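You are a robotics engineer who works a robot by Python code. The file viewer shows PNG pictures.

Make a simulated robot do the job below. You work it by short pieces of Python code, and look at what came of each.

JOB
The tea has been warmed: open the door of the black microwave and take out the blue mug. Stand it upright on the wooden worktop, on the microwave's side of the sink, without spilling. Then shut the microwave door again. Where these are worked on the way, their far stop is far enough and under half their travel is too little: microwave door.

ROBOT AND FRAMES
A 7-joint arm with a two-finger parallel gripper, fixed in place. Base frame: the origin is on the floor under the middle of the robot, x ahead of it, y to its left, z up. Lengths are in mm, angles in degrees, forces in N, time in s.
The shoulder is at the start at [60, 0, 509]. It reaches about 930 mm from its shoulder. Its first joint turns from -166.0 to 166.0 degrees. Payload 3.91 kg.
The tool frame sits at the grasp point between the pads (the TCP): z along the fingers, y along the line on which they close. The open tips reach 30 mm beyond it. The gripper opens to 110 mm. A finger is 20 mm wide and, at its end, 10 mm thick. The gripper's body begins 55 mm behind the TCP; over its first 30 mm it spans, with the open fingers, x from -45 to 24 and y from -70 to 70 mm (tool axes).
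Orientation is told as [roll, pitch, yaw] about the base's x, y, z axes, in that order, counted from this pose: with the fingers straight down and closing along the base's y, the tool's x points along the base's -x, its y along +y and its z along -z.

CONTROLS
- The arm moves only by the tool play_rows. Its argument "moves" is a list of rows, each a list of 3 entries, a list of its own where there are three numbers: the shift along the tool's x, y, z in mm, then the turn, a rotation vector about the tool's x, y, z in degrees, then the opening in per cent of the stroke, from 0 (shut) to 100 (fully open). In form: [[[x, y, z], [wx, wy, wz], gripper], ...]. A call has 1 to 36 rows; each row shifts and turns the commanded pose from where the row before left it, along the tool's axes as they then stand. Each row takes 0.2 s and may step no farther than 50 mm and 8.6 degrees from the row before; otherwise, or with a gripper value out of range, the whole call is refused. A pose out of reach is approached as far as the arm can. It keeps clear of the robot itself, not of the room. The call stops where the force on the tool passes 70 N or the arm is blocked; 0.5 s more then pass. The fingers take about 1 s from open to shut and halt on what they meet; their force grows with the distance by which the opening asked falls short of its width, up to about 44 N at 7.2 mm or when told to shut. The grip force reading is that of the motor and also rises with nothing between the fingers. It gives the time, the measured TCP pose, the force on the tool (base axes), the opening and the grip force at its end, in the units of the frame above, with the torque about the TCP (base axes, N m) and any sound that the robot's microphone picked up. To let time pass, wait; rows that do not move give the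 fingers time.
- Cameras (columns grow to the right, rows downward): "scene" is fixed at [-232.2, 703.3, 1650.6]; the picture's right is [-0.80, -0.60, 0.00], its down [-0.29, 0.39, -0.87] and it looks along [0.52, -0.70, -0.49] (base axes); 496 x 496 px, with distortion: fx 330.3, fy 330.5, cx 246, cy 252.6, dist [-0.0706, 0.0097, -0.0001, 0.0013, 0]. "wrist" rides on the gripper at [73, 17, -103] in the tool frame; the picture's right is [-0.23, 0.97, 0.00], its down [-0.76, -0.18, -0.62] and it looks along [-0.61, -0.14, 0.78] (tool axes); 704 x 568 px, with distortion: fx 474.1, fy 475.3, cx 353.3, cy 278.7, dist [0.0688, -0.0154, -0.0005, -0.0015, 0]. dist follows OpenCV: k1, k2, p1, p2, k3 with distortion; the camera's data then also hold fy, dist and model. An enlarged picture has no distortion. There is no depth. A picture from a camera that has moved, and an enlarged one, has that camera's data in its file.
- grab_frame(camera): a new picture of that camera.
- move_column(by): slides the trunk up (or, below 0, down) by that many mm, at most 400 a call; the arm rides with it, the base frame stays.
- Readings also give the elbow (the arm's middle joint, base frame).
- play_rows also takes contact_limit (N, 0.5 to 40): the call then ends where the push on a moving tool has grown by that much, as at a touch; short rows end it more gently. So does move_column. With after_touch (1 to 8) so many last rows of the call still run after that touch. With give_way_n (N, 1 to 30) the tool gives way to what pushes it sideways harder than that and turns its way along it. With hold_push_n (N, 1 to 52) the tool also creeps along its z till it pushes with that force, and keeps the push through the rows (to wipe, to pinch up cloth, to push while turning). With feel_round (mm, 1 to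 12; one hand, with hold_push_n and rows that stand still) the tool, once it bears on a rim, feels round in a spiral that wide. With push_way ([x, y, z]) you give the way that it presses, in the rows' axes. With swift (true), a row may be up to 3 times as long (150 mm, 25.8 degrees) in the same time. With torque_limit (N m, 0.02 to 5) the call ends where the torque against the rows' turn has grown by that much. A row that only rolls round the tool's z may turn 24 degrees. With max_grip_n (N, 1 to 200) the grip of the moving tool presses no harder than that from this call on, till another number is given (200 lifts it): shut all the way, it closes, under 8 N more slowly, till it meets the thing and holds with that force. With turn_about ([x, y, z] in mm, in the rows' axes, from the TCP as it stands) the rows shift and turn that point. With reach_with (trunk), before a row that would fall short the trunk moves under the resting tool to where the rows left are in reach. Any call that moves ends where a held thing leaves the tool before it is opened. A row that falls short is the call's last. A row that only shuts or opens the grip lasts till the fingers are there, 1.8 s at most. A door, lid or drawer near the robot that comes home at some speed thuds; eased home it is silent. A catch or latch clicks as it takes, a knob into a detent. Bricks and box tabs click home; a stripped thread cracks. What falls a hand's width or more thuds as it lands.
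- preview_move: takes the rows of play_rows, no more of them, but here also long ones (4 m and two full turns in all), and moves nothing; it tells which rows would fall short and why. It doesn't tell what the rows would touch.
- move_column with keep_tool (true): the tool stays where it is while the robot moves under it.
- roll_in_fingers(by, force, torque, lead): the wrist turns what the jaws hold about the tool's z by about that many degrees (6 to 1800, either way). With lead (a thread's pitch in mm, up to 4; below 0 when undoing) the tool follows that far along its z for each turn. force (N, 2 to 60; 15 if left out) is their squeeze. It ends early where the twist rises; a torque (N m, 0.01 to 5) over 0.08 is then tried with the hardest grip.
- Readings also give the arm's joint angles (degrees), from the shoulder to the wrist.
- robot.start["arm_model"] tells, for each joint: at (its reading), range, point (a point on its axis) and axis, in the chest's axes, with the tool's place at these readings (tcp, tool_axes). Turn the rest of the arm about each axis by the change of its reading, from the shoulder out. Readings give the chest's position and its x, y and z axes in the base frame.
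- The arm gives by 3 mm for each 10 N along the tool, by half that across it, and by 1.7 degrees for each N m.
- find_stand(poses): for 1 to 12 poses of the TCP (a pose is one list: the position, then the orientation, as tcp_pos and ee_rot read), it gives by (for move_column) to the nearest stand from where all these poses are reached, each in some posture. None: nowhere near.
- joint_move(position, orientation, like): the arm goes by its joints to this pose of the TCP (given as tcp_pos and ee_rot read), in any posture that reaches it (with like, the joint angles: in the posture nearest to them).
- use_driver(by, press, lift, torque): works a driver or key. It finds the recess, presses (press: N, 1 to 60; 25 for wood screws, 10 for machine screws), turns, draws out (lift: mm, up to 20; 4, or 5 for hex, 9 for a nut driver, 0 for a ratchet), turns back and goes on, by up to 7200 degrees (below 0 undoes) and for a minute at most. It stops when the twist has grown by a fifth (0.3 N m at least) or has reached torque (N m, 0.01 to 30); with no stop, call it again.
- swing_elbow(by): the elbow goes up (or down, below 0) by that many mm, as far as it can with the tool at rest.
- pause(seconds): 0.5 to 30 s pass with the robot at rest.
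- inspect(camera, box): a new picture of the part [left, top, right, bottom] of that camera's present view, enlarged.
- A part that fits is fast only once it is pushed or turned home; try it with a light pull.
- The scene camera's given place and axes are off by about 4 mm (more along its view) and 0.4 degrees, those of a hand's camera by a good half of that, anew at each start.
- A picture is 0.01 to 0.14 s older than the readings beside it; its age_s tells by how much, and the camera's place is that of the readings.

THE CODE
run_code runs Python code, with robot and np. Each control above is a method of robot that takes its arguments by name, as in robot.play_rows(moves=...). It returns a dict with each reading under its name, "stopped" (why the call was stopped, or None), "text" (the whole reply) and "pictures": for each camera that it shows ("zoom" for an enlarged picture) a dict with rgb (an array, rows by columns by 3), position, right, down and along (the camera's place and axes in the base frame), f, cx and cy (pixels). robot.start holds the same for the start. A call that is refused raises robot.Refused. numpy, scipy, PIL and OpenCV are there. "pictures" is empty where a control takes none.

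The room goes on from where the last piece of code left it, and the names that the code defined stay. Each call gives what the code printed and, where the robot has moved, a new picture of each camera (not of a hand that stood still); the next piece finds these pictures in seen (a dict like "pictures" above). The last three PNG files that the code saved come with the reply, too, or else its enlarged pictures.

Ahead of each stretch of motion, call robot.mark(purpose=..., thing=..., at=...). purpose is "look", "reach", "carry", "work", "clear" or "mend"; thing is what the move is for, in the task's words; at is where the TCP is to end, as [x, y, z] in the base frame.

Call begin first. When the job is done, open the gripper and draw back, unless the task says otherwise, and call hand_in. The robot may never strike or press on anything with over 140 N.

Request:
begin()

```text
The code runs in /workdir/runs/start0.
time: 0.0
tcp_pos: [336.4, -20.0, 830.6]
ee_rot: [0.0, -0.1, 0.1]
contact_force: [0.5, -0.6, -0.8]
moment: [0.02, -0.04, -0.02]
finger_gap: 109.8
grasp_force: 0.2
joint angles: [-9.5, -11.3, -10.2, 81.3, -2.0, 109.9, -1.2]
elbow: [26.3, -9.6, 883.3]
trunk travel left (down, up): [-64.0, 126.0]
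chest position: [1.8, 0.8, 508.6]
chest axes: [[1.0, 0.0, -0.0004], [0.0, 1.0, -0.0009], [0.0004, 0.0009, 1.0]]
at 0 s; pictures: scene, wrist
```

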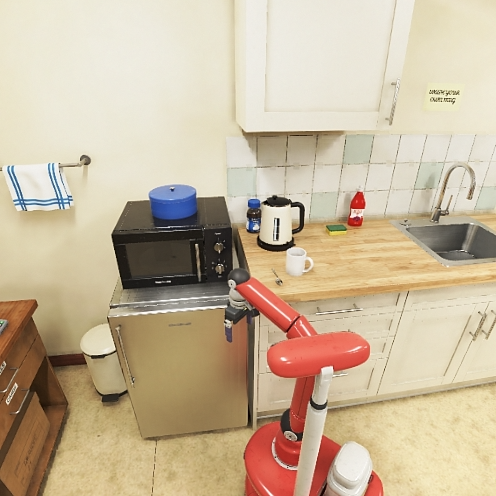

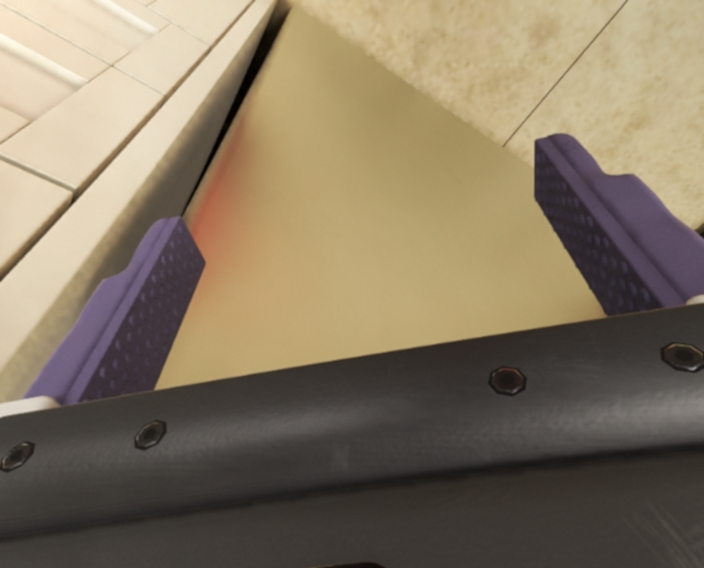

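```python
print(robot.start.keys())
print(robot.start['arm_model'])
for k,v in robot.start['pictures'].items():
    print(k,{a:b for a,b in v.items() if a!='rgb'})
r1=robot.inspect(camera='scene',box=[100,170,260,330])
r2=robot.inspect(camera='scene',box=[210,170,370,330])
r3=robot.inspect(camera='scene',box=[60,150,400,490])
for r in (r1,r2,r3):
    z=r['pictures']['zoom'];print(z['rgb'].shape,{a:b for a,b in z.items() if a!='rgb'})
```

```text
dict_keys(['stopped', 'text', 'time', 'tcp_pos', 'ee_rot', 'contact_force', 'moment', 'finger_gap', 'grasp_force', 'joint angles', 'elbow', 'trunk travel left (down, up)', 'chest position', 'chest axes', 'pictures', 'arm_model'])
{'at': [-9.52, -11.34, -10.23, 81.3, -2.04, 109.86, -1.18], 'range': [[-164.0, 164.0], [-84.0, 118.0], [-147.0, 147.0], [2.0, 147.0], [-164.0, 164.0], [-115.0, 115.0], [-172.0, 172.0]], 'point': [[59.9, -0.3, -167.3], [59.8, -0.5, 0.2], [38.0, -4.2, 110.4], [24.3, -13.6, 374.7], [115.4, -17.0, 448.0], [336.3, -21.9, 527.9], [336.4, -21.7, 457.9]], 'axis': [[0.0004, 0.0009, -1.0], [-0.1654, 0.9862, 0.0008], [-0.1943, -0.0334, 0.9804], [0.0089, 0.9993, 0.0358], [0.9402, -0.0206, 0.3399], [0.0211, 0.9998, 0.0023], [0.0002, 0.0023, -1.0]], 'slides': [False, False, False, False, False, False, False], 'tcp': [336.4, -21.4, 322.9], 'tool_axes': [[-1.0, 0.0005, -0.0002], [0.0005, 1.0, 0.0023], [0.0002, 0.0023, -1.0]]}
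scene {'position': array([-232.2,  703.3, 1650.6]), 'right': array([-0.8015, -0.598 ,  0.    ]), 'down': array([-0.2937,  0.3936, -0.8711]), 'along': array([ 0.5209, -0.6982, -0.4911]), 'f': 330.3, 'cx': 246.0, 'cy': 252.6, 'fy': 330.5, 'dist': array([-0.0706,  0.0097, -0.0001,  0.0013,  0.    ]), 'model': 'radial', 'age_s': 0.102}
wrist {'position': array([264.1,  -3.7, 933. ]), 'right': array([2.291e-01, 9.734e-01, 3.000e-04]), 'down': array([ 0.7611, -0.1793,  0.6234]), 'along': array([ 0.6068, -0.1426, -0.782 ]), 'f': 474.1, 'cx': 353.3, 'cy': 278.7, 'fy': 475.3, 'dist': array([ 0.0688, -0.0154, -0.0005, -0.0015,  0.    ]), 'model': 'radial', 'age_s': 0.088}
(496, 496, 3) {'position': array([-232.2,  703.3, 1650.6]), 'right': array([-0.8015, -0.598 ,  0.    ]), 'down': array([-0.2937,  0.3936, -0.8711]), 'along': array([ 0.5209, -0.6982, -0.4911]), 'f': 1004.7, 'cx': 453.1, 'cy': 255.9, 'age_s': 0.102}
(496, 496, 3) {'position': array([-232.2,  703.3, 1650.6]), 'right': array([-0.8015, -0.598 ,  0.    ]), 'down': array([-0.2937,  0.3936, -0.8711]), 'along': array([ 0.5209, -0.6982, -0.4911]), 'f': 1011.2, 'cx': 111.1, 'cy': 256.0, 'age_s': 0.102}
(496, 496, 3) {'position': array([-232.2,  703.3, 1650.6]), 'right': array([-0.8015, -0.598 ,  0.    ]), 'down': array([-0.2937,  0.3936, -0.8711]), 'along': array([ 0.5209, -0.6982, -0.4911]), 'f': 455.1, 'cx': 273.0, 'cy': 146.9, 'age_s': 0.102}
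at 0 s; pictures: 002_zoom.png, 003_zoom.png, 004_zoom.png
```

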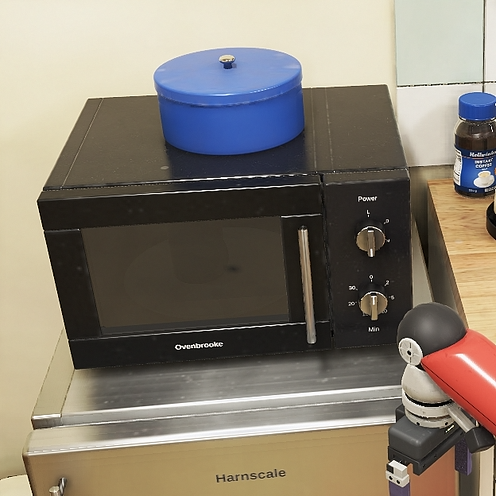

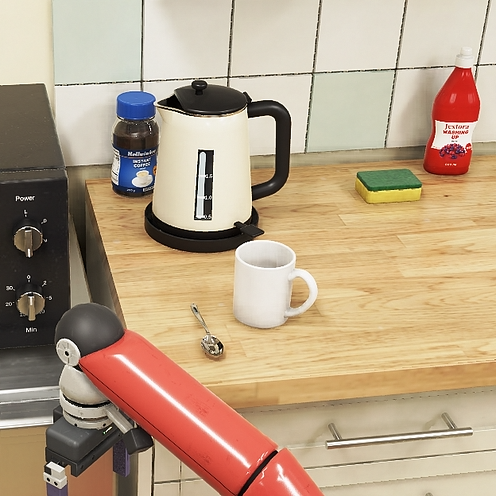

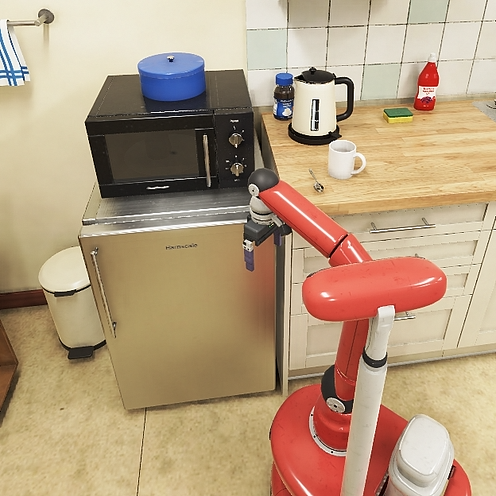

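```python
import cv2
from PIL import Image
from scipy.spatial.transform import Rotation as Rot
np.set_printoptions(precision=1,suppress=True,linewidth=150)
def ray(c,u,v):
    if 'dist' in c and c['dist'] is not None:
        K=np.array([[c['f'],0,c['cx']],[0,c.get('fy',c['f']),c['cy']],[0,0,1.]])
        x,y=cv2.undistortPoints(np.array([[[u,v]]],float),K,np.array(c['dist'],float))[0,0]
    else:
        x,y=(u-c['cx'])/c['f'],(v-c['cy'])/c['f']
    d=np.array(c['along'])+x*np.array(c['right'])+y*np.array(c['down'])
    return np.array(c['position'],float),d/np.linalg.norm(d)
def onz(c,u,v,z):
    o,d=ray(c,u,v);return o+d*(z-o[2])/d[2]
def onplane(c,u,v,p,n):
    o,d=ray(c,u,v);return o+d*np.dot(np.array(p)-o,n)/np.dot(d,n)
def proj(c,P):
    P=np.atleast_2d(np.array(P,float))-np.array(c['position'])
    Q=np.stack([P@np.array(c['right']),P@np.array(c['down']),P@np.array(c['along'])],1)
    K=np.array([[c['f'],0,c['cx']],[0,c.get('fy',c['f']),c['cy']],[0,0,1.]])
    d=np.array(c['dist'],float) if c.get('dist') is not None else np.zeros(5)
    return cv2.projectPoints(Q,np.zeros(3),np.zeros(3),K,d)[0][:,0]
def tri(obs):
    A=np.zeros((3,3));b=np.zeros(3);R=[]
    for c,u,v in obs:
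        o,d=ray(c,u,v);M=np.eye(3)-np.outer(d,d);A+=M;b+=M@o;R.append((o,M))
    p=np.linalg.solve(A,b)
    return p,[float(np.linalg.norm(M@(p-o))) for o,M in R]
S0=robot.start['pictures']['scene'];W0=robot.start['pictures']['wrist']
Z1,Z2,Z3=[r['pictures']['zoom'] for r in (r1,r2,r3)]
Z4=robot.inspect(camera='scene',box=[170,210,253,293])['pictures']['zoom']
Z5=robot.inspect(camera='scene',box=[100,215,183,298])['pictures']['zoom']
Z6=robot.inspect(camera='scene',box=[195,260,278,343])['pictures']['zoom']
def save(c,name,s=2,box=None):
    im=Image.fromarray(c['rgb'] if isinstance(c,dict) else c)
    if box: im=im.crop(box)
    im.resize((int(im.width*s),int(im.height*s)),Image.LANCZOS).save(name)
save(Z4,'a.png');save(Z5,'b.png');save(Z6,'c.png')
print('fridge bottom',onz(Z3,127,409,20),onz(Z3,275,390,20))
for z in (850,880,900,920):
    print(z,'worktop',onz(Z2,86,181,z),onz(Z2,496,143,z),onz(Z2,205,386,z),onz(Z2,495,360,z), onz(Z2,124,325,z))
for z in (1050,1100,1150):
    print(z,'mw top',onz(Z1,38,199,z),onz(Z1,410,176,z),onz(Z1,387,85,z),onz(Z1,88,99,z))
```

```text
fridge bottom [767.9 243.9  20. ] [ 382.4 -133.1   20. ]
850 worktop [ 823.9 -634.3  850. ] [  273.3 -1268.5   850. ] [ 310.4 -230.1  850. ] [  24.8 -516.5  850. ] [ 481.3 -284.1  850. ]
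880 worktop [ 784.3 -584.2  880. ] [  254.4 -1194.7   880. ] [ 290.  -195.1  880. ] [  15.2 -470.8  880. ] [ 454.5 -247.1  880. ]
900 worktop [ 757.9 -550.7  900. ] [  241.8 -1145.4   900. ] [ 276.5 -171.8  900. ] [   8.7 -440.3  900. ] [ 436.7 -222.4  900. ]
920 worktop [ 731.5 -517.3  920. ] [  229.1 -1096.1   920. ] [ 262.9 -148.5  920. ] [   2.3 -409.9  920. ] [ 418.9 -197.7  920. ]
1050 mw top [ 948.8   59.7 1050. ] [ 591.7 -298.8 1050. ] [ 860.  -567.9 1050. ] [1219.2 -214.1 1050. ]
1100 mw top [ 850.5  113.2 1100. ] [ 523.1 -215.4 1100. ] [ 769.  -462.1 1100. ] [1098.3 -137.7 1100. ]
1150 mw top [ 752.2  166.8 1150. ] [ 454.5 -132.  1150. ] [ 678.1 -356.2 1150. ] [ 977.5  -61.4 1150. ]
at 0 s; pictures: a.png, b.png, c.png
```

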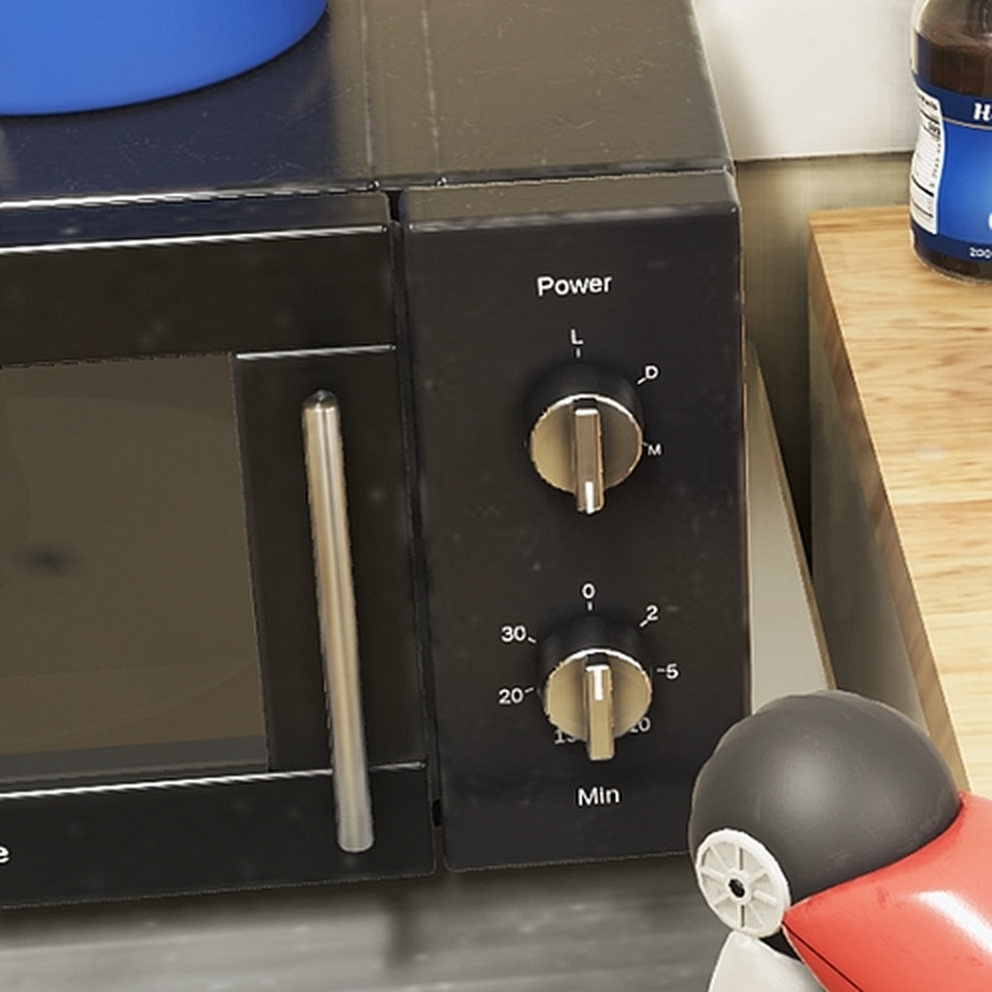

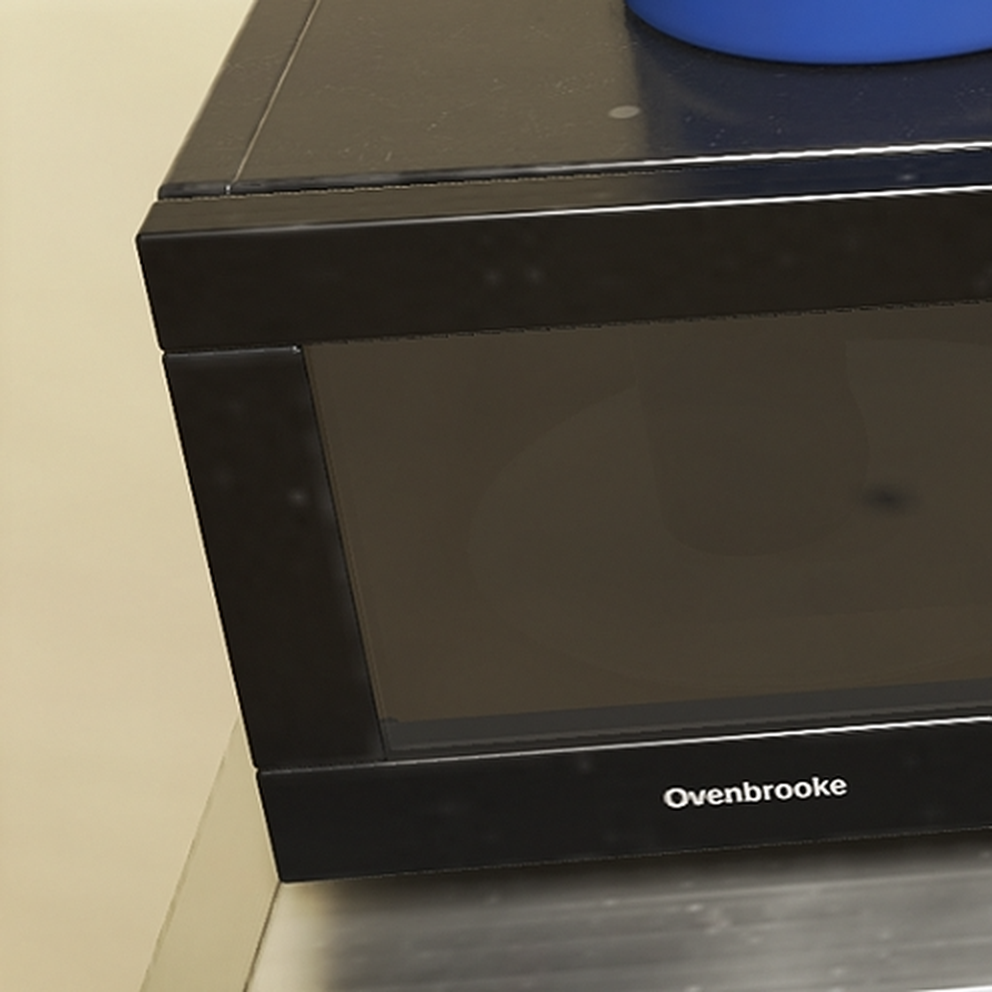

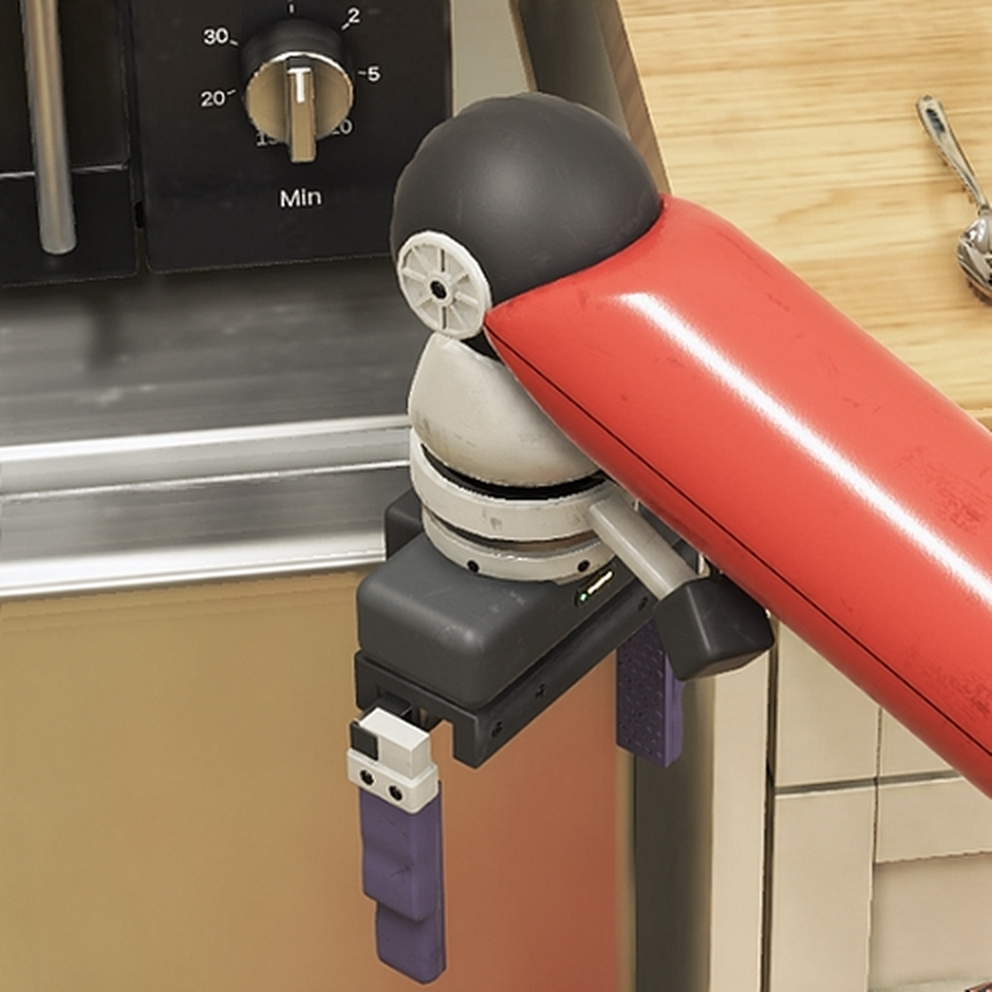

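```python
a=np.radians(-45)
RB=np.array([[np.cos(a),-np.sin(a),0],[np.sin(a),np.cos(a),0],[0,0,1]]) # room->base
def B(p): return RB@np.array(p,float)
def Rm(p): return RB.T@np.array(p,float)
N=RB[:,0];Lv=RB[:,1]
def onD(c,u,v,D): return Rm(onplane(c,u,v,N*D,N))
def onL(c,u,v,L): return Rm(onplane(c,u,v,Lv*L,Lv))
p,e=tri([(W0,291,5),(Z3,275,390)]);print(Rm(p),e)
p,e=tri([(W0,75,191),(Z6,776/2,793/2)]);print('drawer corner',Rm(p),e)
print('cam',Rm(S0['position']),'tcp',Rm(robot.start['tcp_pos']),'shoulder',Rm([60,0,509]))
for D in (350,360,370):
    print(D,'fridge front top',onD(Z1,24,455,D),onD(Z1,385,424,D),'bottom',onD(Z3,127,409,D),onD(Z3,275,390,D))
for D in (460,480,500,520):
    print(D,'TL',onD(Z5,137/2,236/2,D),'BL',onD(Z5,280/2,882/2,D),'doorTR',onD(Z4,388/2,229/2,D),'doorBR',onD(Z4,434/2,873/2,D),'TR',onD(Z4,738/2,210/2,D))
    print('   handle',onD(Z4,320/2,400/2,D-35),onD(Z4,356/2,848/2,D-35))
Z7=robot.inspect(camera='scene',box=[120,225,203,308])['pictures']['zoom']
im=Z7['rgb'].astype(float);im=np.clip((im-40)*6,0,255).astype(np.uint8);save(im,'a.png')
save(W0,'b.png',1.5)
Z8=robot.inspect(camera='scene',box=[0,250,246,496])['pictures']['zoom'];save(Z8,'c.png')
```

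```text
[371.1 174.7   9.3] [0.611267286073552, 0.6112672860736331]
drawer corner [382.4 121.2 690.2] [0.1957457804709324, 0.1957457804708824]
cam [-661.5  333.1 1650.6] tcp [252.  223.7 830.6] shoulder [ 42.4  42.4 509. ]
350 fridge front top [350.  713.8 839. ] [350.  273.6 835.7] bottom [350.  707.9  52.3] [350.  178.5  43.1]
360 fridge front top [360.  717.5 831. ] [360.  273.1 827.6] bottom [360.  711.6  36.5] [360.  177.   27.2]
370 fridge front top [370.  721.3 822.9] [370.  272.5 819.6] bottom [370.  715.3  20.7] [370.  175.5  11.3]
460 TL [ 460.   664.6 1127.2] BL [460.  665.6 883.5] doorTR [ 460.   334.  1125.2] doorBR [460.  334.1 881.8] TR [ 460.   224.3 1124.3]
   handle [ 425.   358.5 1085. ] [425.  358.9 918.3]
480 TL [ 480.   670.5 1117.8] BL [480.  671.6 869.8] doorTR [ 480.   334.  1115.8] doorBR [480.  334.1 868.1] TR [ 480.   222.4 1114.9]
   handle [ 445.   359.  1074.6] [445.  359.4 904.8]
500 TL [ 500.   676.5 1108.5] BL [500.  677.5 856.1] doorTR [ 500.   334.  1106.4] doorBR [500.  334.1 854.4] TR [ 500.   220.4 1105.6]
   handle [ 465.   359.4 1064.2] [465.  359.8 891.3]
520 TL [ 520.   682.4 1099.1] BL [520.  683.4 842.4] doorTR [ 520.   334.1 1097.1] doorBR [520.  334.1 840.7] TR [ 520.   218.5 1096.2]
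   handle [ 485.   359.9 1053.8] [485.  360.3 877.8]
at 0 s; pictures: a.png, b.png, c.png
```

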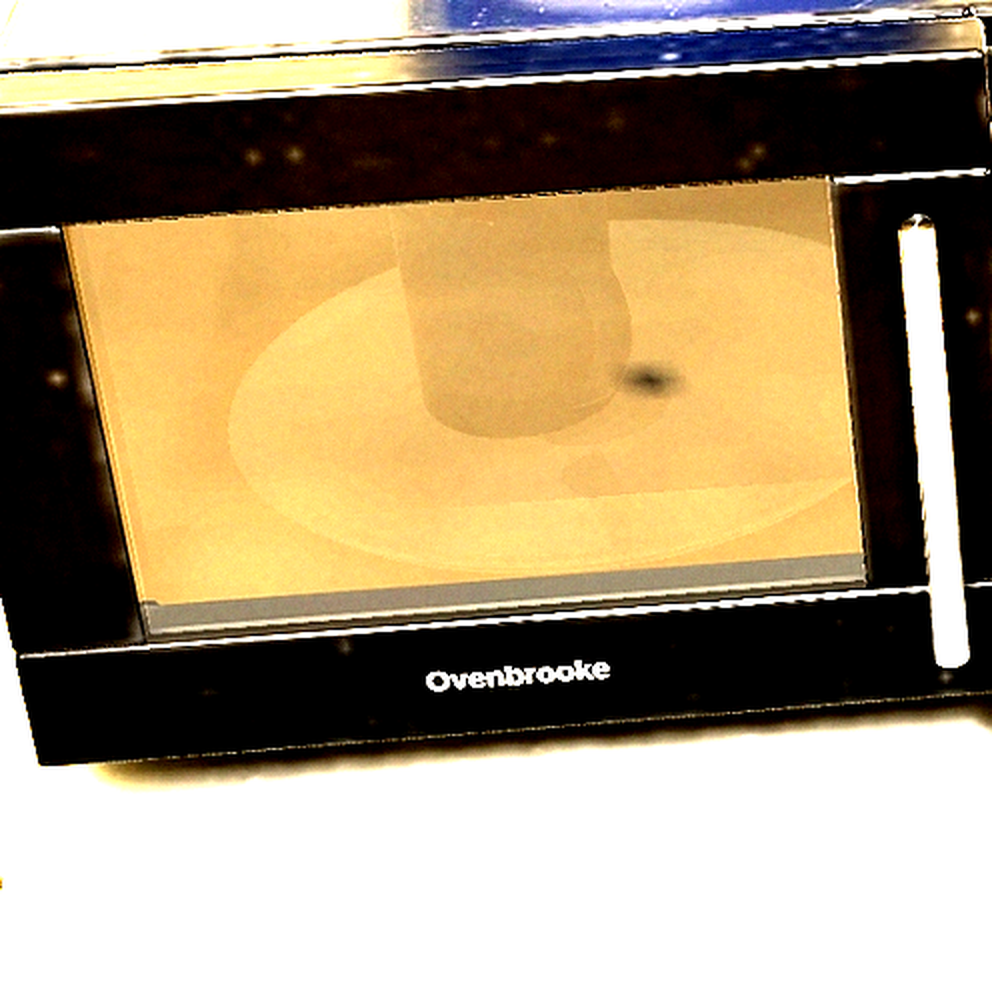

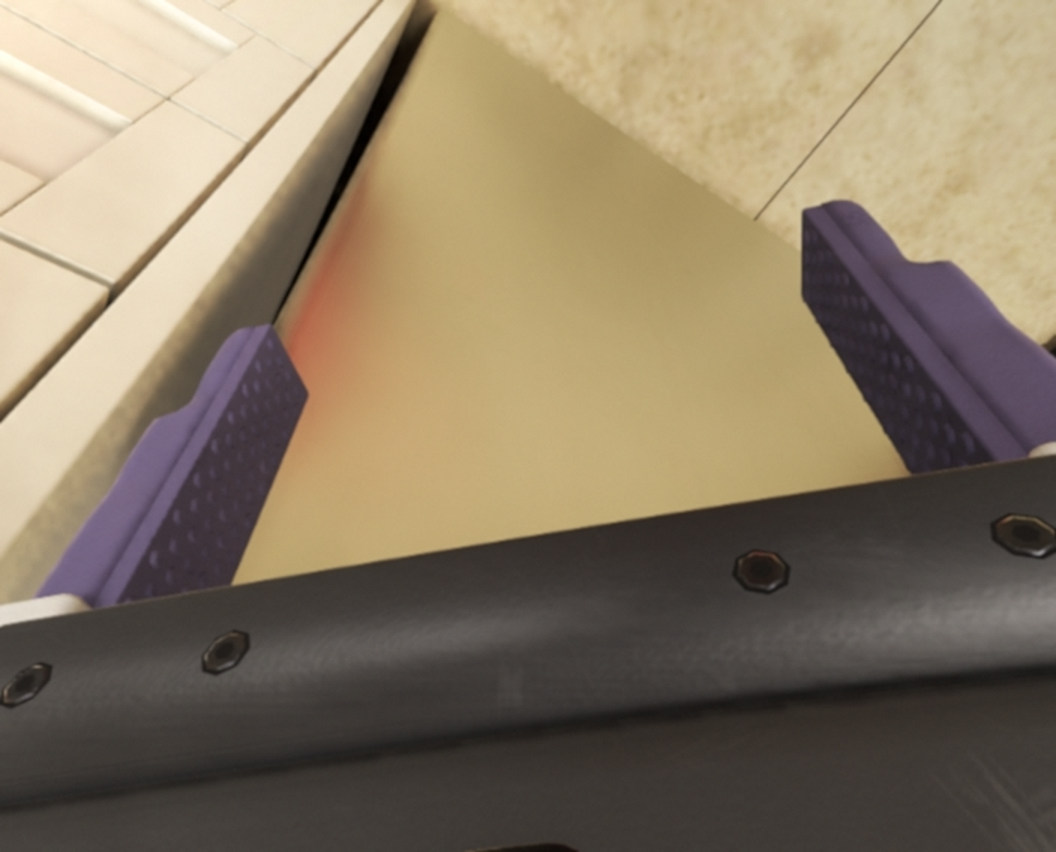

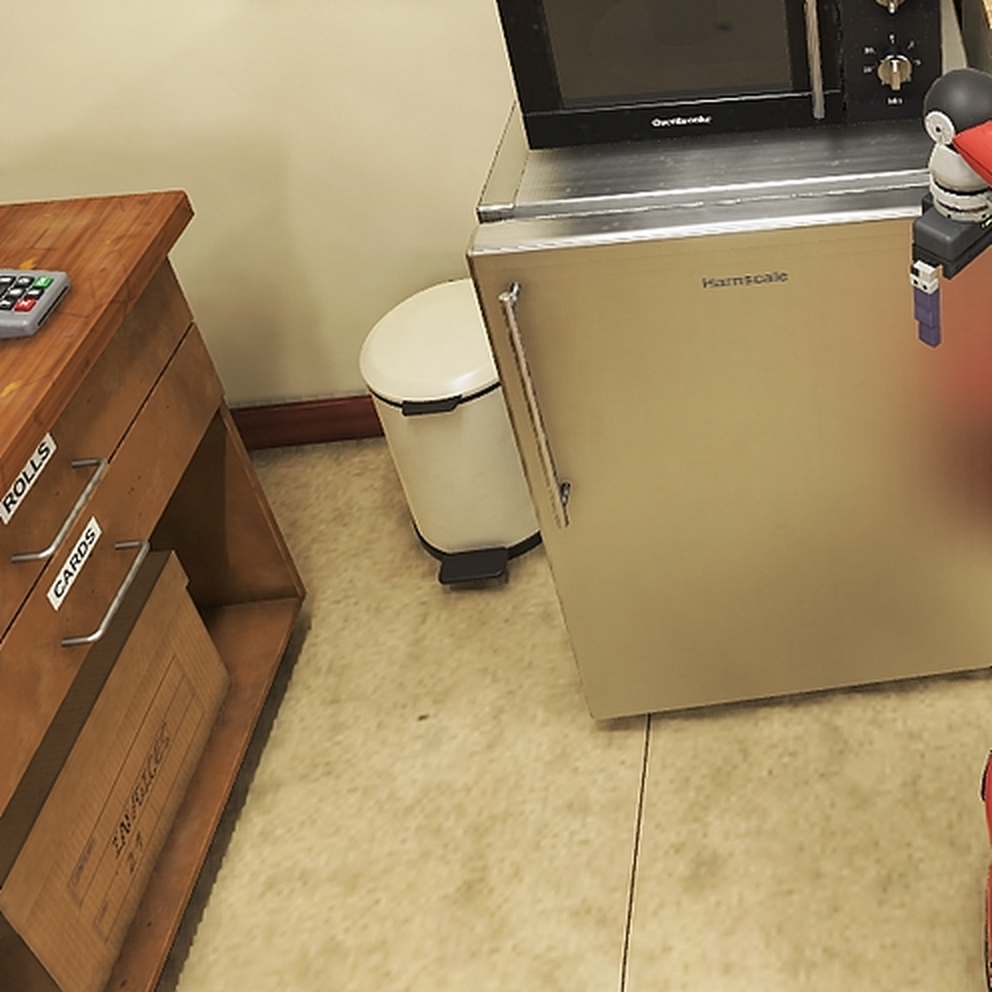

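```python
from scipy.optimize import least_squares
AM=robot.start['arm_model'];q0=np.array(AM['at']);QR=np.array(AM['range']);PT=np.array(AM['point']);AX=np.array(AM['axis']);AX/=np.linalg.norm(AX,axis=1)[:,None]
CH0=np.array(robot.start['chest position'])
def fk(q,lift=0):
    R=np.eye(3);t=np.zeros(3);pts=[]
    for i in range(7):
        pts.append(R@PT[i]+t)
        Ri=Rot.from_rotvec(AX[i]*np.radians(q[i]-q0[i])).as_matrix()
        t=t+R@(PT[i]-Ri@PT[i]);R=R@Ri
    c=CH0+[0,0,lift]
    return R@np.array(AM['tcp'])+t+c,R@np.array(AM['tool_axes']).T,np.array(pts)+c
R0=np.diag([-1.,1,-1])
def rpy2R(e): return Rot.from_euler('xyz',e,degrees=True).as_matrix()@R0
def R2rpy(R): return Rot.from_matrix(R@R0.T).as_euler('xyz',degrees=True)
def ori(yaw,pitch):
    # room yaw of the fingers, pitch down; camera on top
    y,p=np.radians([yaw,pitch])
    z=np.array([np.cos(y)*np.cos(p),np.sin(y)*np.cos(p),-np.sin(p)]);x=np.array([np.cos(y)*np.sin(p),np.sin(y)*np.sin(p),np.cos(p)])
    return RB@np.stack([x,np.cross(z,x),z],1)
def ik(p,R,qs,lift=0,w=0.02):
    def f(q):
        P,RR,_=fk(q,lift)
        return np.r_[P-p,300*Rot.from_matrix(RR@R.T).as_rotvec(),w*(q-qs)]
    s=least_squares(f,np.clip(qs,QR[:,0]+.1,QR[:,1]-.1),bounds=(QR[:,0],QR[:,1]))
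    return s.x,np.linalg.norm(s.fun[:6])
for z in (870,885,900):
    print('mug base front',Rm(onz(Z7,510/2,437/2,z)),'plate front',Rm(onz(Z7,560/2,572/2,z)),'left',Rm(onz(Z7,229/2,430/2,z)),'back',Rm(onz(Z7,620/2,219/2,z)))
print('spoon',Rm(onz(Z2,195,305,900)),Rm(onz(Z2,216,358,900)),'white mug',Rm(onz(Z2,260,328,900)),'kettle',Rm(onz(Z2,200,252,900)),'sponge',Rm(onz(Z2,390,202,900)),'sink',Rm(onz(S0,445,267,900)),Rm(onz(S0,390,220,900)))
rng=np.random.default_rng(0)
for name,p,y,pt in [('handle',(465,360,980),10,5),('open',(200,720,980),-10,5),('mug',(700,530,945),20,8),('place',(480,-230,960),-25,8)]:
    print(name);sol=[]
    for k in range(25):
        qs=rng.uniform(QR[:,0],QR[:,1])*0.8
        q,e=ik(B(p),ori(y,pt),qs,120,0.002)
        if e<1: sol.append(q)
    for q in sorted(sol,key=lambda q:q[2]): print('  ',q,'elbow',Rm(fk(q,120)[2][3]))
```

```text
mug base front [680.2 528.5 870. ] plate front [578.5 502.9 870. ] left [701.5 638.2 870. ] back [860.5 495.3 870. ]
mug base front [654.4 524.8 885. ] plate front [554.6 499.6 885. ] left [675.3 632.3 885. ] back [831.3 492.2 885. ]
mug base front [628.6 521.  900. ] plate front [530.8 496.3 900. ] left [649.1 626.5 900. ] back [802.  489.1 900. ]
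spoon [501.8  45.9 900. ] [373.2  46.7 900. ] white mug [432.6 -27.9 900. ] kettle [648.8   5.8 900. ] sponge [ 770.7 -345.7  900. ] sink [ 402.8 -704.3  900. ] [ 912.  -724.3  900. ]
handle
   [ -54.    72.9 -137.   101.8  -81.6  -52.9  -31.7] elbow [ 14.1 393.1 766. ]
   [ -59.1   68.  -132.6  101.8   93.6   45.6  147.3] elbow [-12.1 377.9 793.1]
   [-58.5  -6.6 -46.8 101.8 -94.8  47.3 -84.8] elbow [  74.5   33.  1003.8]
   [-37.8  -5.  -28.6 101.8 -92.9  44.4 -84.5] elbow [  61.6   41.8 1004.8]
   [ -2.7  -4.4   3.8 101.8 -90.7  41.4 -84.4] elbow [  47.9   52.1 1005.1]
   [ -1.2  -4.4   5.3 101.8 -90.6  41.2 -84.4] elbow [  47.4   52.5 1005.1]
   [  5.5  -4.4  11.5 101.8  89.8 -40.7  95.6] elbow [  45.    54.5 1005.1]
   [  8.4  -4.5  14.2 101.8 -90.   40.4 -84.4] elbow [  43.9   55.3 1005. ]
   [ 15.   -4.7  20.3 101.8 -89.5  39.8 -84.4] elbow [  41.4   57.4 1005. ]
   [ 18.4  -4.8  23.4 101.8 -89.3  39.5 -84.4] elbow [  40.    58.6 1004.9]
   [ 25.2  -5.   29.6 101.8  91.2 -38.9  95.6] elbow [  37.2   61.1 1004.8]
   [ 31.7  -5.4  35.5 101.8  91.8 -38.1  95.6] elbow [  34.    63.9 1004.6]
   [ 41.3  -6.2  43.9 101.8 -87.1  36.7 -84.5] elbow [  28.3   68.9 1004.1]
   [ 43.3  -6.5  45.6 101.8 -86.8  36.4 -84.5] elbow [  26.9   70.1 1003.9]
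   [ 62.  -10.   60.2 101.8  97.3 -31.7  94.7] elbow [   8.6   88.5 1000.9]
   [ 99.9 -42.7  63.  101.8  50.   14.  167.7] elbow [-67.9 260.4 915.9]
   [ 92.  -32.5  66.8 101.8 164.  -10.   45.7] elbow [-59.6 205.2 952.9]
   [  89.   -28.8   67.7  101.8  -39.    12.  -114.1] elbow [-52.9 185.2 964.1]
   [ 81.1 -20.6  68.4 101.8 113.6 -19.7  87. ] elbow [-31.6 141.9 984.4]
   [  71.    36.7  114.6  101.8 -117.2   81.3  -95.4] elbow [248.3 -17.8 938.4]
   [  43.4   70.   134.3  101.8   25.6 -111.7   54.2] elbow [385.2  80.7 781.9]
   [  36.3   76.1  140.4  101.8   14.3 -115.    44.2] elbow [392.2 121.3 746.7]
open
mug
   [ -13.9   57.6  -80.8   31.4   55.2   31.2 -171.2] elbow [240.5 297.7 824.5]
   [ -12.3   53.5  -63.9   31.3 -146.6  -28.    15.6] elbow [240.3 286.8 838.2]
   [-162.3  -68.4  -58.1   31.4   24.7  -56.9   38.8] elbow [331.7 228.5 785.2]
   [-164.   -70.6  -48.5   31.4   16.4  -58.    35.6] elbow [331.3 235.8 776.8]
   [ -4.6  47.5 -27.1  31.3 164.  -26.6  35.4] elbow [250.3 259.9 857.1]
   [ -3.1  47.  -21.5  31.3 157.  -27.   38.2] elbow [252.8 255.9 858.6]
   [   3.6   46.1    1.4   31.4  -49.2   30.1 -132.8] elbow [264.8 240.1 861.3]
   [   4.3   46.1    3.7   31.4  -51.6   30.5 -132.1] elbow [266.2 238.7 861.3]
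   [   8.4   46.7   18.    31.4  -65.7   33.4 -128.9] elbow [275.1 230.1 859.5]
   [  9.7  47.1  22.7  31.3 109.9 -34.4  51.8] elbow [278.3 227.7 858.3]
   [ 10.7  47.4  26.4  31.3 106.5 -35.3  52.3] elbow [280.7 225.8 857.2]
   [ 12.1  48.   31.6  31.3 101.9 -36.5  52.8] elbow [284.2 223.3 855.6]
   [ 14.1  49.   39.7  31.3  94.7 -38.4  53.3] elbow [289.9 219.6 852.3]
   [ 17.7  52.2  57.9  31.3  79.2 -43.   52.9] elbow [302.6 213.7 842.2]
   [ 18.6  53.6  64.2  31.3  73.9 -44.6  52.3] elbow [306.9 212.5 837.9]
   [ 19.4  55.1  71.   31.3  68.2 -46.4  51.5] elbow [311.4 211.8 832.7]
   [ 20.4  60.3  91.   31.3  51.4 -51.2  47.7] elbow [322.9 213.6 815. ]
   [ 12.4  73.5 147.   31.3   2.8 -58.7  30. ] elbow [327.2 249.6 765.7]
   [ 12.4  73.5 147.   31.3   2.8 -58.7  30. ] elbow [327.2 249.6 765.7]
place
   [  41.    80.5 -147.   109.5  -35.  -104.6  -44. ] elbow [408.   48.7 721.9]
   [ -39.8   17.3 -134.5  109.5  -81.4  -27.3  -90. ] elbow [ 78.2 126.7 994.3]
   [  22.7   66.  -134.3  109.5  -52.7  -87.6  -61.6] elbow [360.1 144.2 805.5]
   [  22.1   65.4 -133.9  109.5  -53.2  -86.9  -62.1] elbow [357.5 146.8 808.6]
   [  21.3   64.6 -133.4  109.5  -53.9  -86.   -62.8] elbow [353.9 150.2 812.9]
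   [ -13.1   31.1 -123.6  109.5  -74.8  -45.5  -83.5] elbow [162.8 175.6 960.5]
   [  -8.1  -34.8  -56.7  109.5  -98.7   27.5 -108.2] elbow [ -49.2 -132.6  948.2]
   [   2.1  -27.   -55.3  109.5  -95.2   17.6 -105.1] elbow [-45.7 -81.8 972.3]
   [  32.8  -14.9  -39.   109.5  -75.7    0.5 -113.6] elbow [-17.5   5.8 998.3]
   [  33.9  -14.6  -38.2  109.5  -33.4    0.1 -155.7] elbow [-16.6   7.7 998.7]
   [  34.   -14.6  -38.1  109.5  -17.1    0.1 -172. ] elbow [-16.5   8.  998.7]
   [  34.3  -14.5  -37.9  109.5 -148.1   -0.2  -41. ] elbow [-16.2   8.5 998.8]
   [ 45.5 -12.8 -29.5 109.5 -90.8  -3.5 -96. ] elbow [  -7.3   25.2 1001.3]
   [ 50.4 -12.2 -25.7 109.5 -89.9  -4.8 -96.1] elbow [  -3.7   31.4 1002. ]
   [ 60.7 -11.4 -17.4 109.5  91.3   7.2  84.2] elbow [   3.4   42.9 1003.1]
   [ 61.7 -11.3 -16.6 109.5 -88.6  -7.4 -95.8] elbow [   4.    44.  1003.2]
   [ 65.  -11.2 -13.9 109.5  91.7   8.1  84.4] elbow [   6.2   47.3 1003.4]
   [ 76.2 -10.8  -4.6 109.5 -87.3 -10.4 -95.1] elbow [  13.6   58.  1003.8]
   [127.1 -14.2  36.6 109.5 -83.1 -22.3 -91.6] elbow [ 57.3 108.3 999.4]
   [-157.9  -65.4   46.1  109.5  -53.2  -86.9  -62.2] elbow [357.6 146.8 808.7]
   [-146.    14.6  141.9  109.5  -17.1    0.1 -172. ] elbow [-16.5   7.9 998.7]
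   [-139.1   13.4  147.   109.5   87.4    2.2   84.9] elbow [ -10.8   18.9 1000.4]
   [122.3  80.5 147.  109.5  51.8 -88.7  42.7] elbow [ 143.7 -306.8  721.7]
at 0 s; pictures: none, as the robot has not moved
```

```python
Rp=ori(15,0);pp=B((465,360,950))-95*Rp[:,2]
qg,e=ik(pp,Rp,np.array([-15,-10,-5,110,-90,40,-85.]),120);print(qg,e,Rm(pp))
for s in np.linspace(0,1,9):
    q=q0+(qg-q0)*s;P,R,pts=fk(q,120)
    print(round(s,2),'tcp',Rm(P),'tips',Rm(P+R@[0,65,30]),Rm(P+R@[0,-65,30]),'cam',Rm(P+R@[90,17,-103]),'elbow',Rm(pts[3]))
H=np.array([535,675.]);h0=np.array([475,360.])
def rot2(v,deg):
    t=np.radians(deg);return np.array([[np.cos(t),-np.sin(t)],[np.sin(t),np.cos(t)]])@v
q=qg;poses=[]
for th in (0,15,30,45,60,75,85,90,95):
    h=H+rot2(h0-H,-th);R=ori(15,0);p=B((*h,945))-12*R[:,2]
    q,e=ik(p,R,q,124);print(th,Rm(p),q,round(e,1));poses.append([*p,*R2rpy(R)])
print(robot.find_stand(poses=[list(map(float,p)) for p in poses[:-1]]+[[*map(float,B((700,530,940))),*map(float,R2rpy(ori(20,8)))]])['text'])
print(R2rpy(Rp))
P0=np.array(robot.start['tcp_pos']);Rs=rpy2R(robot.start['ee_rot'])
print('tips in Z6',2*proj(Z6,[P0+Rs@[x,y,30] for x,y in ((10,55),(10,65),(-10,65),(10,-55),(-10,-55))]))
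print('tips in W0',1.5*proj(W0,[P0+Rs@[x,y,30] for x,y in ((10,55),(-10,55),(10,-55),(-10,-55))]))
```

```text
[ -16.5  -16.8   -0.3  121.  -103.4   47.9  -70.6] 0.005367238538636327 [373.2 335.4 950. ]
0.0 tcp [253.7 224.6 951.5] tips [207.7 270.6 921.6] [299.6 178.6 921.4] cam [ 178.2  172.8 1054.5] elbow [  27.5    9.4 1003.3]
0.12 tcp [289.3 215.  932.6] tips [244.7 250.1 889.1] [345.5 173.2 917.7] cam [ 202.2  164.5 1026.7] elbow [  24.9    6.1 1002.9]
0.25 tcp [323.5 206.6 923.9] tips [283.  226.3 868.3] [387.4 174.3 925.8] cam [ 229.   154.7 1009.9] elbow [  22.4    2.7 1002.4]
0.38 tcp [354.1 203.8 924.9] tips [321.6 204.4 861.1] [421.4 186.7 942.6] cam [ 256.6  148.7 1005.2] elbow [  20.    -0.8 1001.8]
0.5 tcp [378.7 210.2 933. ] tips [358.3 190.  867.4] [443.9 213.2 962.5] cam [ 281.6  151.8 1011.4] elbow [  17.7   -4.4 1001.2]
0.62 tcp [394.8 227.8 944.4] tips [390.2 188.4 884.8] [452.1 253.3 978.9] cam [ 299.9  168.1 1024.6] elbow [  15.5   -8.  1000.6]
0.75 tcp [400.  256.5 954.2] tips [413.4 202.8 908.7] [444.5 303.2 985.2] cam [ 307.3  199.  1038.4] elbow [ 13.4 -11.8 999.9]
0.88 tcp [393.  293.8 957.4] tips [424.2 234.2 932.8] [421.4 356.7 976.4] cam [ 300.6  242.3 1045.8] elbow [ 11.4 -15.6 999.1]
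1.0 tcp [373.2 335.4 950. ] tips [419.  280.4 950. ] [385.4 406.  950. ] cam [ 278.1  292.3 1040. ] elbow [  9.5 -19.5 998.3]
0 [463.4 356.9 945. ] [ -12.    -5.8   -6.8  112.7 -113.    38.7  -62.3] 0.0
solution.py:74: UserWarning: Gimbal lock detected. Setting third angle to zero since it is not possible to uniquely determine all angles.
15 [383.9 383.2 945. ] [ -17.2   -9.1    1.1  116.  -104.3   50.5  -68. ] 0.0
30 [313.9 429.1 945. ] [-23.1  -6.1   8.8 113.  -98.   62.9 -70.9] 0.0
45 [258.2 491.6 945. ] [-29.    2.4  14.  104.1 -95.5  73.9 -73. ] 0.0
60 [220.6 566.4 945. ] [-34.5  14.1  16.   89.8 -96.   81.2 -76.6] 0.0
75 [203.6 648.3 945. ] [-39.1  27.9  15.7  69.6 -98.   83.9 -83.4] 0.0
85 [204.4 704.2 945. ] [-41.6  39.2  15.   50.5 -99.3  83.2 -91.3] 0.0
90 [208.4 731.9 945. ] [-43.2  47.   14.7  36.1 -99.7  81.9 -97.8] 0.0
95 [214.8 759.1 945. ] [ -45.7   59.2   13.9   12.1  -99.    78.6 -109.4] 7.0
by: None
[-150.   90.    0.]
tips in Z6 [[449.9 956.9]
 [428.9 976.4]
 [377.1 947.4]
 [665.1 757.1]
 [614.8 731.8]]
tips in W0 [[805.4 193.7]
 [804.3 287.1]
 [268.1 312.3]
 [308.7 387.3]]
at 0 s; pictures: scene, wrist
```

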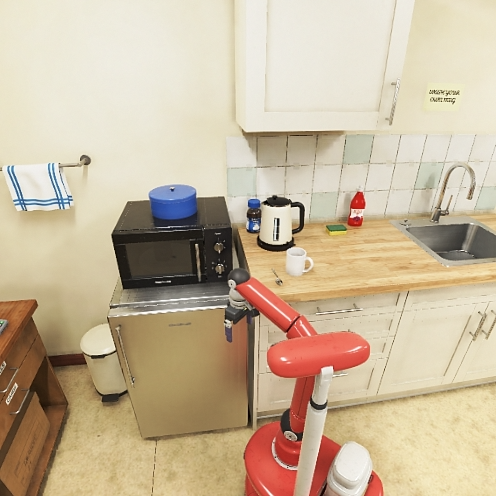

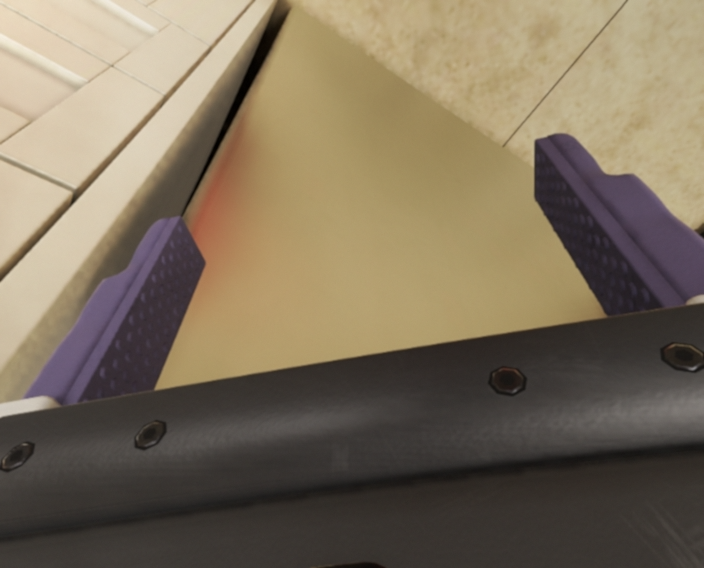

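```python
import warnings;warnings.filterwarnings('ignore')
def fs(p,R): return robot.find_stand(poses=[[*map(float,p),*map(float,R2rpy(R))]])['text']
for th,yw,z,pt in ((0,15,945,1),(60,15,945,1),(75,15,945,1),(85,15,945,1),(90,15,945,1),(90,20,930,1),(90,15,940,-12)):
    h=H+rot2(h0-H,-th);R=ori(yw,pt);p=B((*h,z))-12*R[:,2]
    print(th,yw,z,pt,fs(p,R),ik(p,R,qg,124))
for yw,pt,z in ((20,8,940),(30,8,940),(20,1,930),(30,1,930),(10,1,930)):
    p=B((700,530,z));R=ori(yw,pt);print('mug',yw,pt,z,fs(p,R),ik(p,R,qg,124))
```

```text
0 15 945 1 by: 0.0 (array([ -11.9,   -5.9,   -6.8,  112.1, -110.8,   38.1,  -64.4]), np.float64(0.003086560714450687))
60 15 945 1 by: 100.0 (array([-38.4,  13.8,  11.3,  89.3, -94. ,  79.9, -77.3]), np.float64(0.009042873634751862))
75 15 945 1 by: 100.0 (array([-43.7,  27.4,   8.3,  69. , -93.7,  81.4, -83.9]), np.float64(0.015389921960227145))
85 15 945 1 by: None (array([-45.3,  38.9,   6.9,  49.7, -93.1,  80.6, -91.9]), np.float64(0.028298067353987714))
90 15 945 1 by: None (array([-45.7,  47. ,   7. ,  34.8, -92.7,  80. , -98.7]), np.float64(0.053604159199478))
90 20 930 1 by: None (array([-44.3,  40.7,   7.4,  49. , -93.6,  74.8, -90.9]), np.float64(0.028784779752706224))
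90 15 940 -12 by: None (array([ -47. ,   44.6,    1.3,   48.1, -103.7,   78.8,  -84.8]), np.float64(0.02783066979017147))
mug 20 8 940 by: None (array([  10.6,   46. ,   23. ,   35.2,  -73.5,   33.3, -123.9]), np.float64(0.06263700041773748))
mug 30 8 940 by: None (array([ -10.3,   47.1,  -48.4,   40.9, -132.4,  -19.9,  -13.6]), np.float64(0.0679690485630655))
mug 20 1 930 by: None (array([  6. ,  42.1,   6.8,  46.3, -88.3,  24.1, -96.5]), np.float64(0.037184734583643034))
mug 30 1 930 by: None (array([  -9.8,   43.3,  -37.4,   50.6, -111.8,   -4.6,  -43.7]), np.float64(0.08604339949733301))
mug 10 1 930 by: None (array([   3. ,   47.3,    8.1,   36.8,  -86.3,   37.5, -101.4]), np.float64(0.049680263448640676))
at 0 s; pictures: scene, wrist
```

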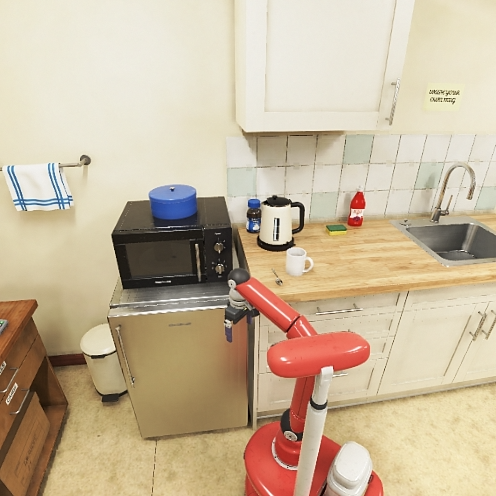

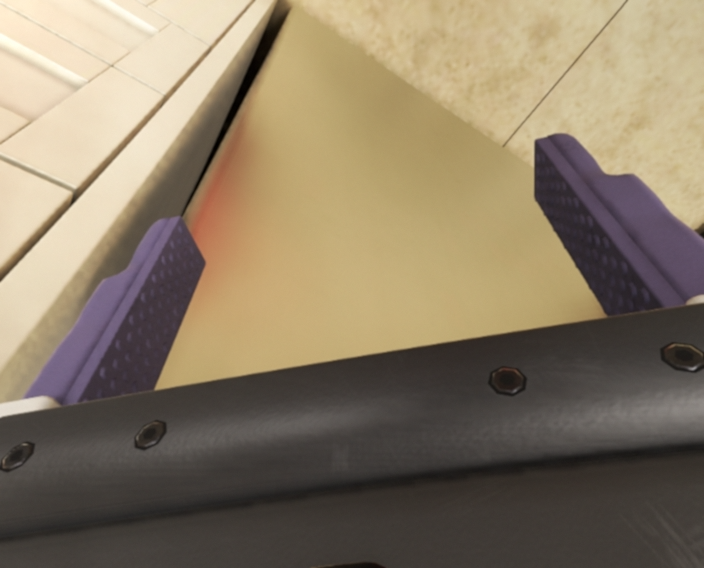

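```python
robot.mark(purpose='reach',thing='microwave door handle',at=[float(v) for v in B((463,357,945))])
last=robot.move_column(by=125)
print(last['text'])
def cur(r=None):
    r=r or last
    return np.array(r['tcp_pos'],float),rpy2R(r['ee_rot'])
def rows_from(poses,start=None):
    p,R=start or cur();rows=[]
    for P,RR,g in poses:
        rows.append([[float(v) for v in R.T@(P-p)],[float(v) for v in Rot.from_matrix(R.T@RR).as_rotvec(degrees=True)],float(g)])
        p,R=P,RR
    return rows
def stats(rows): return len(rows),round(max(np.linalg.norm(r[0]) for r in rows),1),round(max(np.linalg.norm(r[1]) for r in rows),2)
def ease(n,r=0.2):
    t=(np.arange(n)+.5)/n;v=np.minimum(1,np.minimum(t,1-t)/r);return np.cumsum(v)/v.sum()
def show(r=None):
    r=r or last;p,R=cur(r);Q=RB.T@R;z=Q[:,2]
    print('t',r['time'],'stopped',r['stopped'],'room tcp',Rm(p),'yaw %.1f pitch %.1f roll %.1f'%(np.degrees(np.arctan2(z[1],z[0])),-np.degrees(np.arcsin(z[2])),np.degrees(np.arcsin(Q[2,1]))),'F room',Rm(r['contact_force']),'M',r['moment'],'gap',r['finger_gap'],r['grasp_force'],'\n q',r['joint angles'],'elbow',Rm(r['elbow']),'trunk',r['trunk travel left (down, up)'])
Rp=ori(15,0);pp=B((465,360,955))-100*Rp[:,2]
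qg,e=ik(pp,Rp,np.array([-15,-10,-5,110,-90,40,-85.]),125)
p0,_=cur();poses=[]
for s in ease(24,0.15):
    _,R,_=fk(q0+(qg-q0)*s,125);R=Rot.from_matrix(R).as_matrix()
    poses.append((p0+(pp-p0)*s,R,100-50*s))
poses[-1]=(pp,Rp,50)
rows1=rows_from(poses);print(stats(rows1))
q=np.array(last['joint angles'])
for P,R,g in poses[2::3]:
    q,e=ik(P,R,q,125);print(q,round(e,1),Rm(fk(q,125)[2][3]),Rm(fk(q,125)[2][5]))
print(robot.preview_move(moves=rows1)['text'])
ext=[]
for th in (0,15,30,45,60,70,75,80,85,90):
    h=H+rot2(h0-H,-th);R=ori(15,0);ext.append((B((*h,940))-12*R[:,2],R,50))
print(robot.preview_move(moves=rows_from(poses+ext))['text'])
ext=[(B((d,530-(700-d)*0.3,935)),ori(17,5),50) for d in (450,550,600,650,680,700,720)]
print(robot.preview_move(moves=rows_from(poses+ext))['text'])
```

```text
time: 2.1
tcp_pos: [336.7, -18.5, 955.2]
ee_rot: [0.0, -0.1, 0.1]
contact_force: [0.6, 0.2, 0.2]
moment: [-0.06, 0.0, -0.01]
finger_gap: 109.8
grasp_force: 0.0
joint angles: [-8.9, -11.3, -9.7, 81.4, -2.0, 109.8, -1.3]
elbow: [27.7, -13.8, 1009.9]
trunk travel left (down, up): [-189.0, 1.0]
chest position: [0.0, 0.5, 632.9]
chest axes: [[1.0, 0.0, -0.0004], [0.0, 1.0, -0.0009], [0.0004, 0.0009, 1.0]]
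(24, np.float64(7.8), np.float64(9.23))
[-10.2 -11.1  -7.3  81.7  -7.8 107.9  -3. ] 0.0 [  27.3   11.7 1008.5] [ 239.4  242.4 1159. ]
[-13.3 -10.   -2.3  83.1 -22.5 103.8  -9.6] 0.0 [  30.3   19.2 1009.2] [ 209.7  283.8 1145.9]
[-16.1  -9.4   1.9  87.5 -37.5  98.8 -18.4] 0.0 [  31.1   23.5 1009.5] [ 180.8  317.8 1118.2]
[-18.3  -9.7   4.6  94.4 -52.1  92.2 -28.9] 0.0 [  29.3   21.9 1009.3] [ 157.3  337.6 1079.2]
[-19.5 -11.1   5.5 103.  -66.1  83.2 -40.7] 0.0 [  25.2   13.6 1008.6] [ 143.4  339.5 1035. ]
[-19.8 -13.5   4.4 111.9 -80.3  71.3 -53.3] 0.0 [  19.4   -0.9 1006.8] [143.2 323.8 993.6]
[-19.1 -16.3   0.9 119.3 -95.8  56.3 -66. ] 0.0 [  13.1  -17.8 1003.9] [159.  295.1 963.2]
[ -18.5  -17.3   -1.3  121.5 -103.1   49.   -71.1] 0.0 [  10.8  -24.2 1002.6] [170.4 281.  955. ]
every row is in reach
every row is in reach
every row is in reach
at 2 s; pictures: scene, wrist
```

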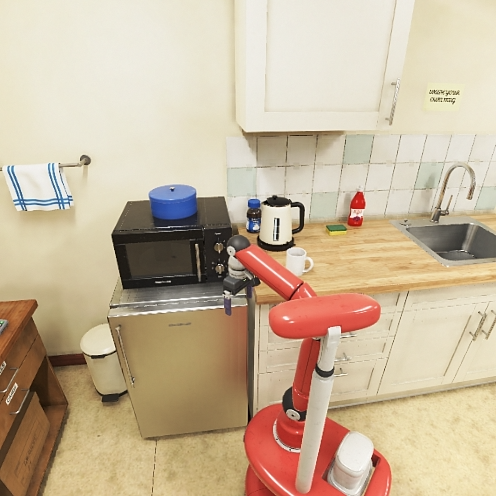

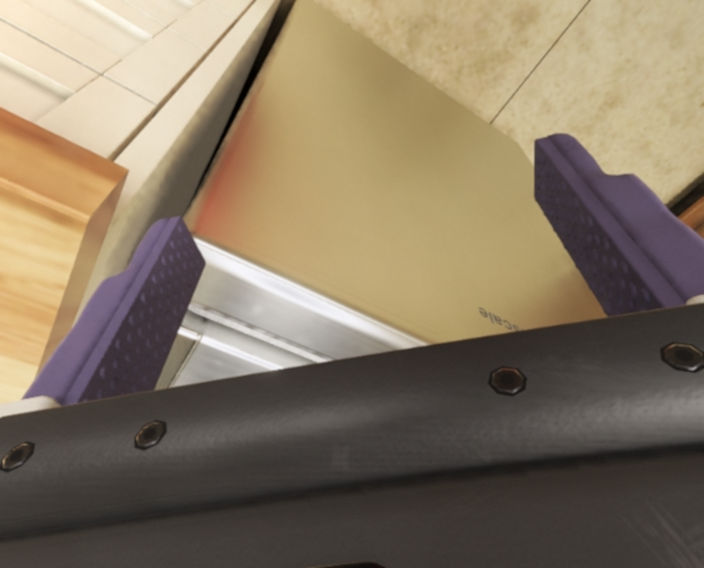

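```python
W1=seen['wrist'];S1=seen['scene'];r_1=last
Z9=robot.inspect(camera='scene',box=[205,250,288,333])['pictures']['zoom']
save(Z9,'a.png');save(W1,'b.png',3,(0,80,330,410))
P,R=cur()
print('tips in Z9',2*proj(Z9,[P+R@[x,y,30] for x,y in ((10,55),(10,65),(-10,65),(10,-55),(-10,-55))]))
```

```text
tips in Z9 [[316.6 755.4]
 [294.3 774. ]
 [239.7 746.4]
 [544.3 565.6]
 [491.3 541.7]]
at 2 s; pictures: a.png, b.png
```

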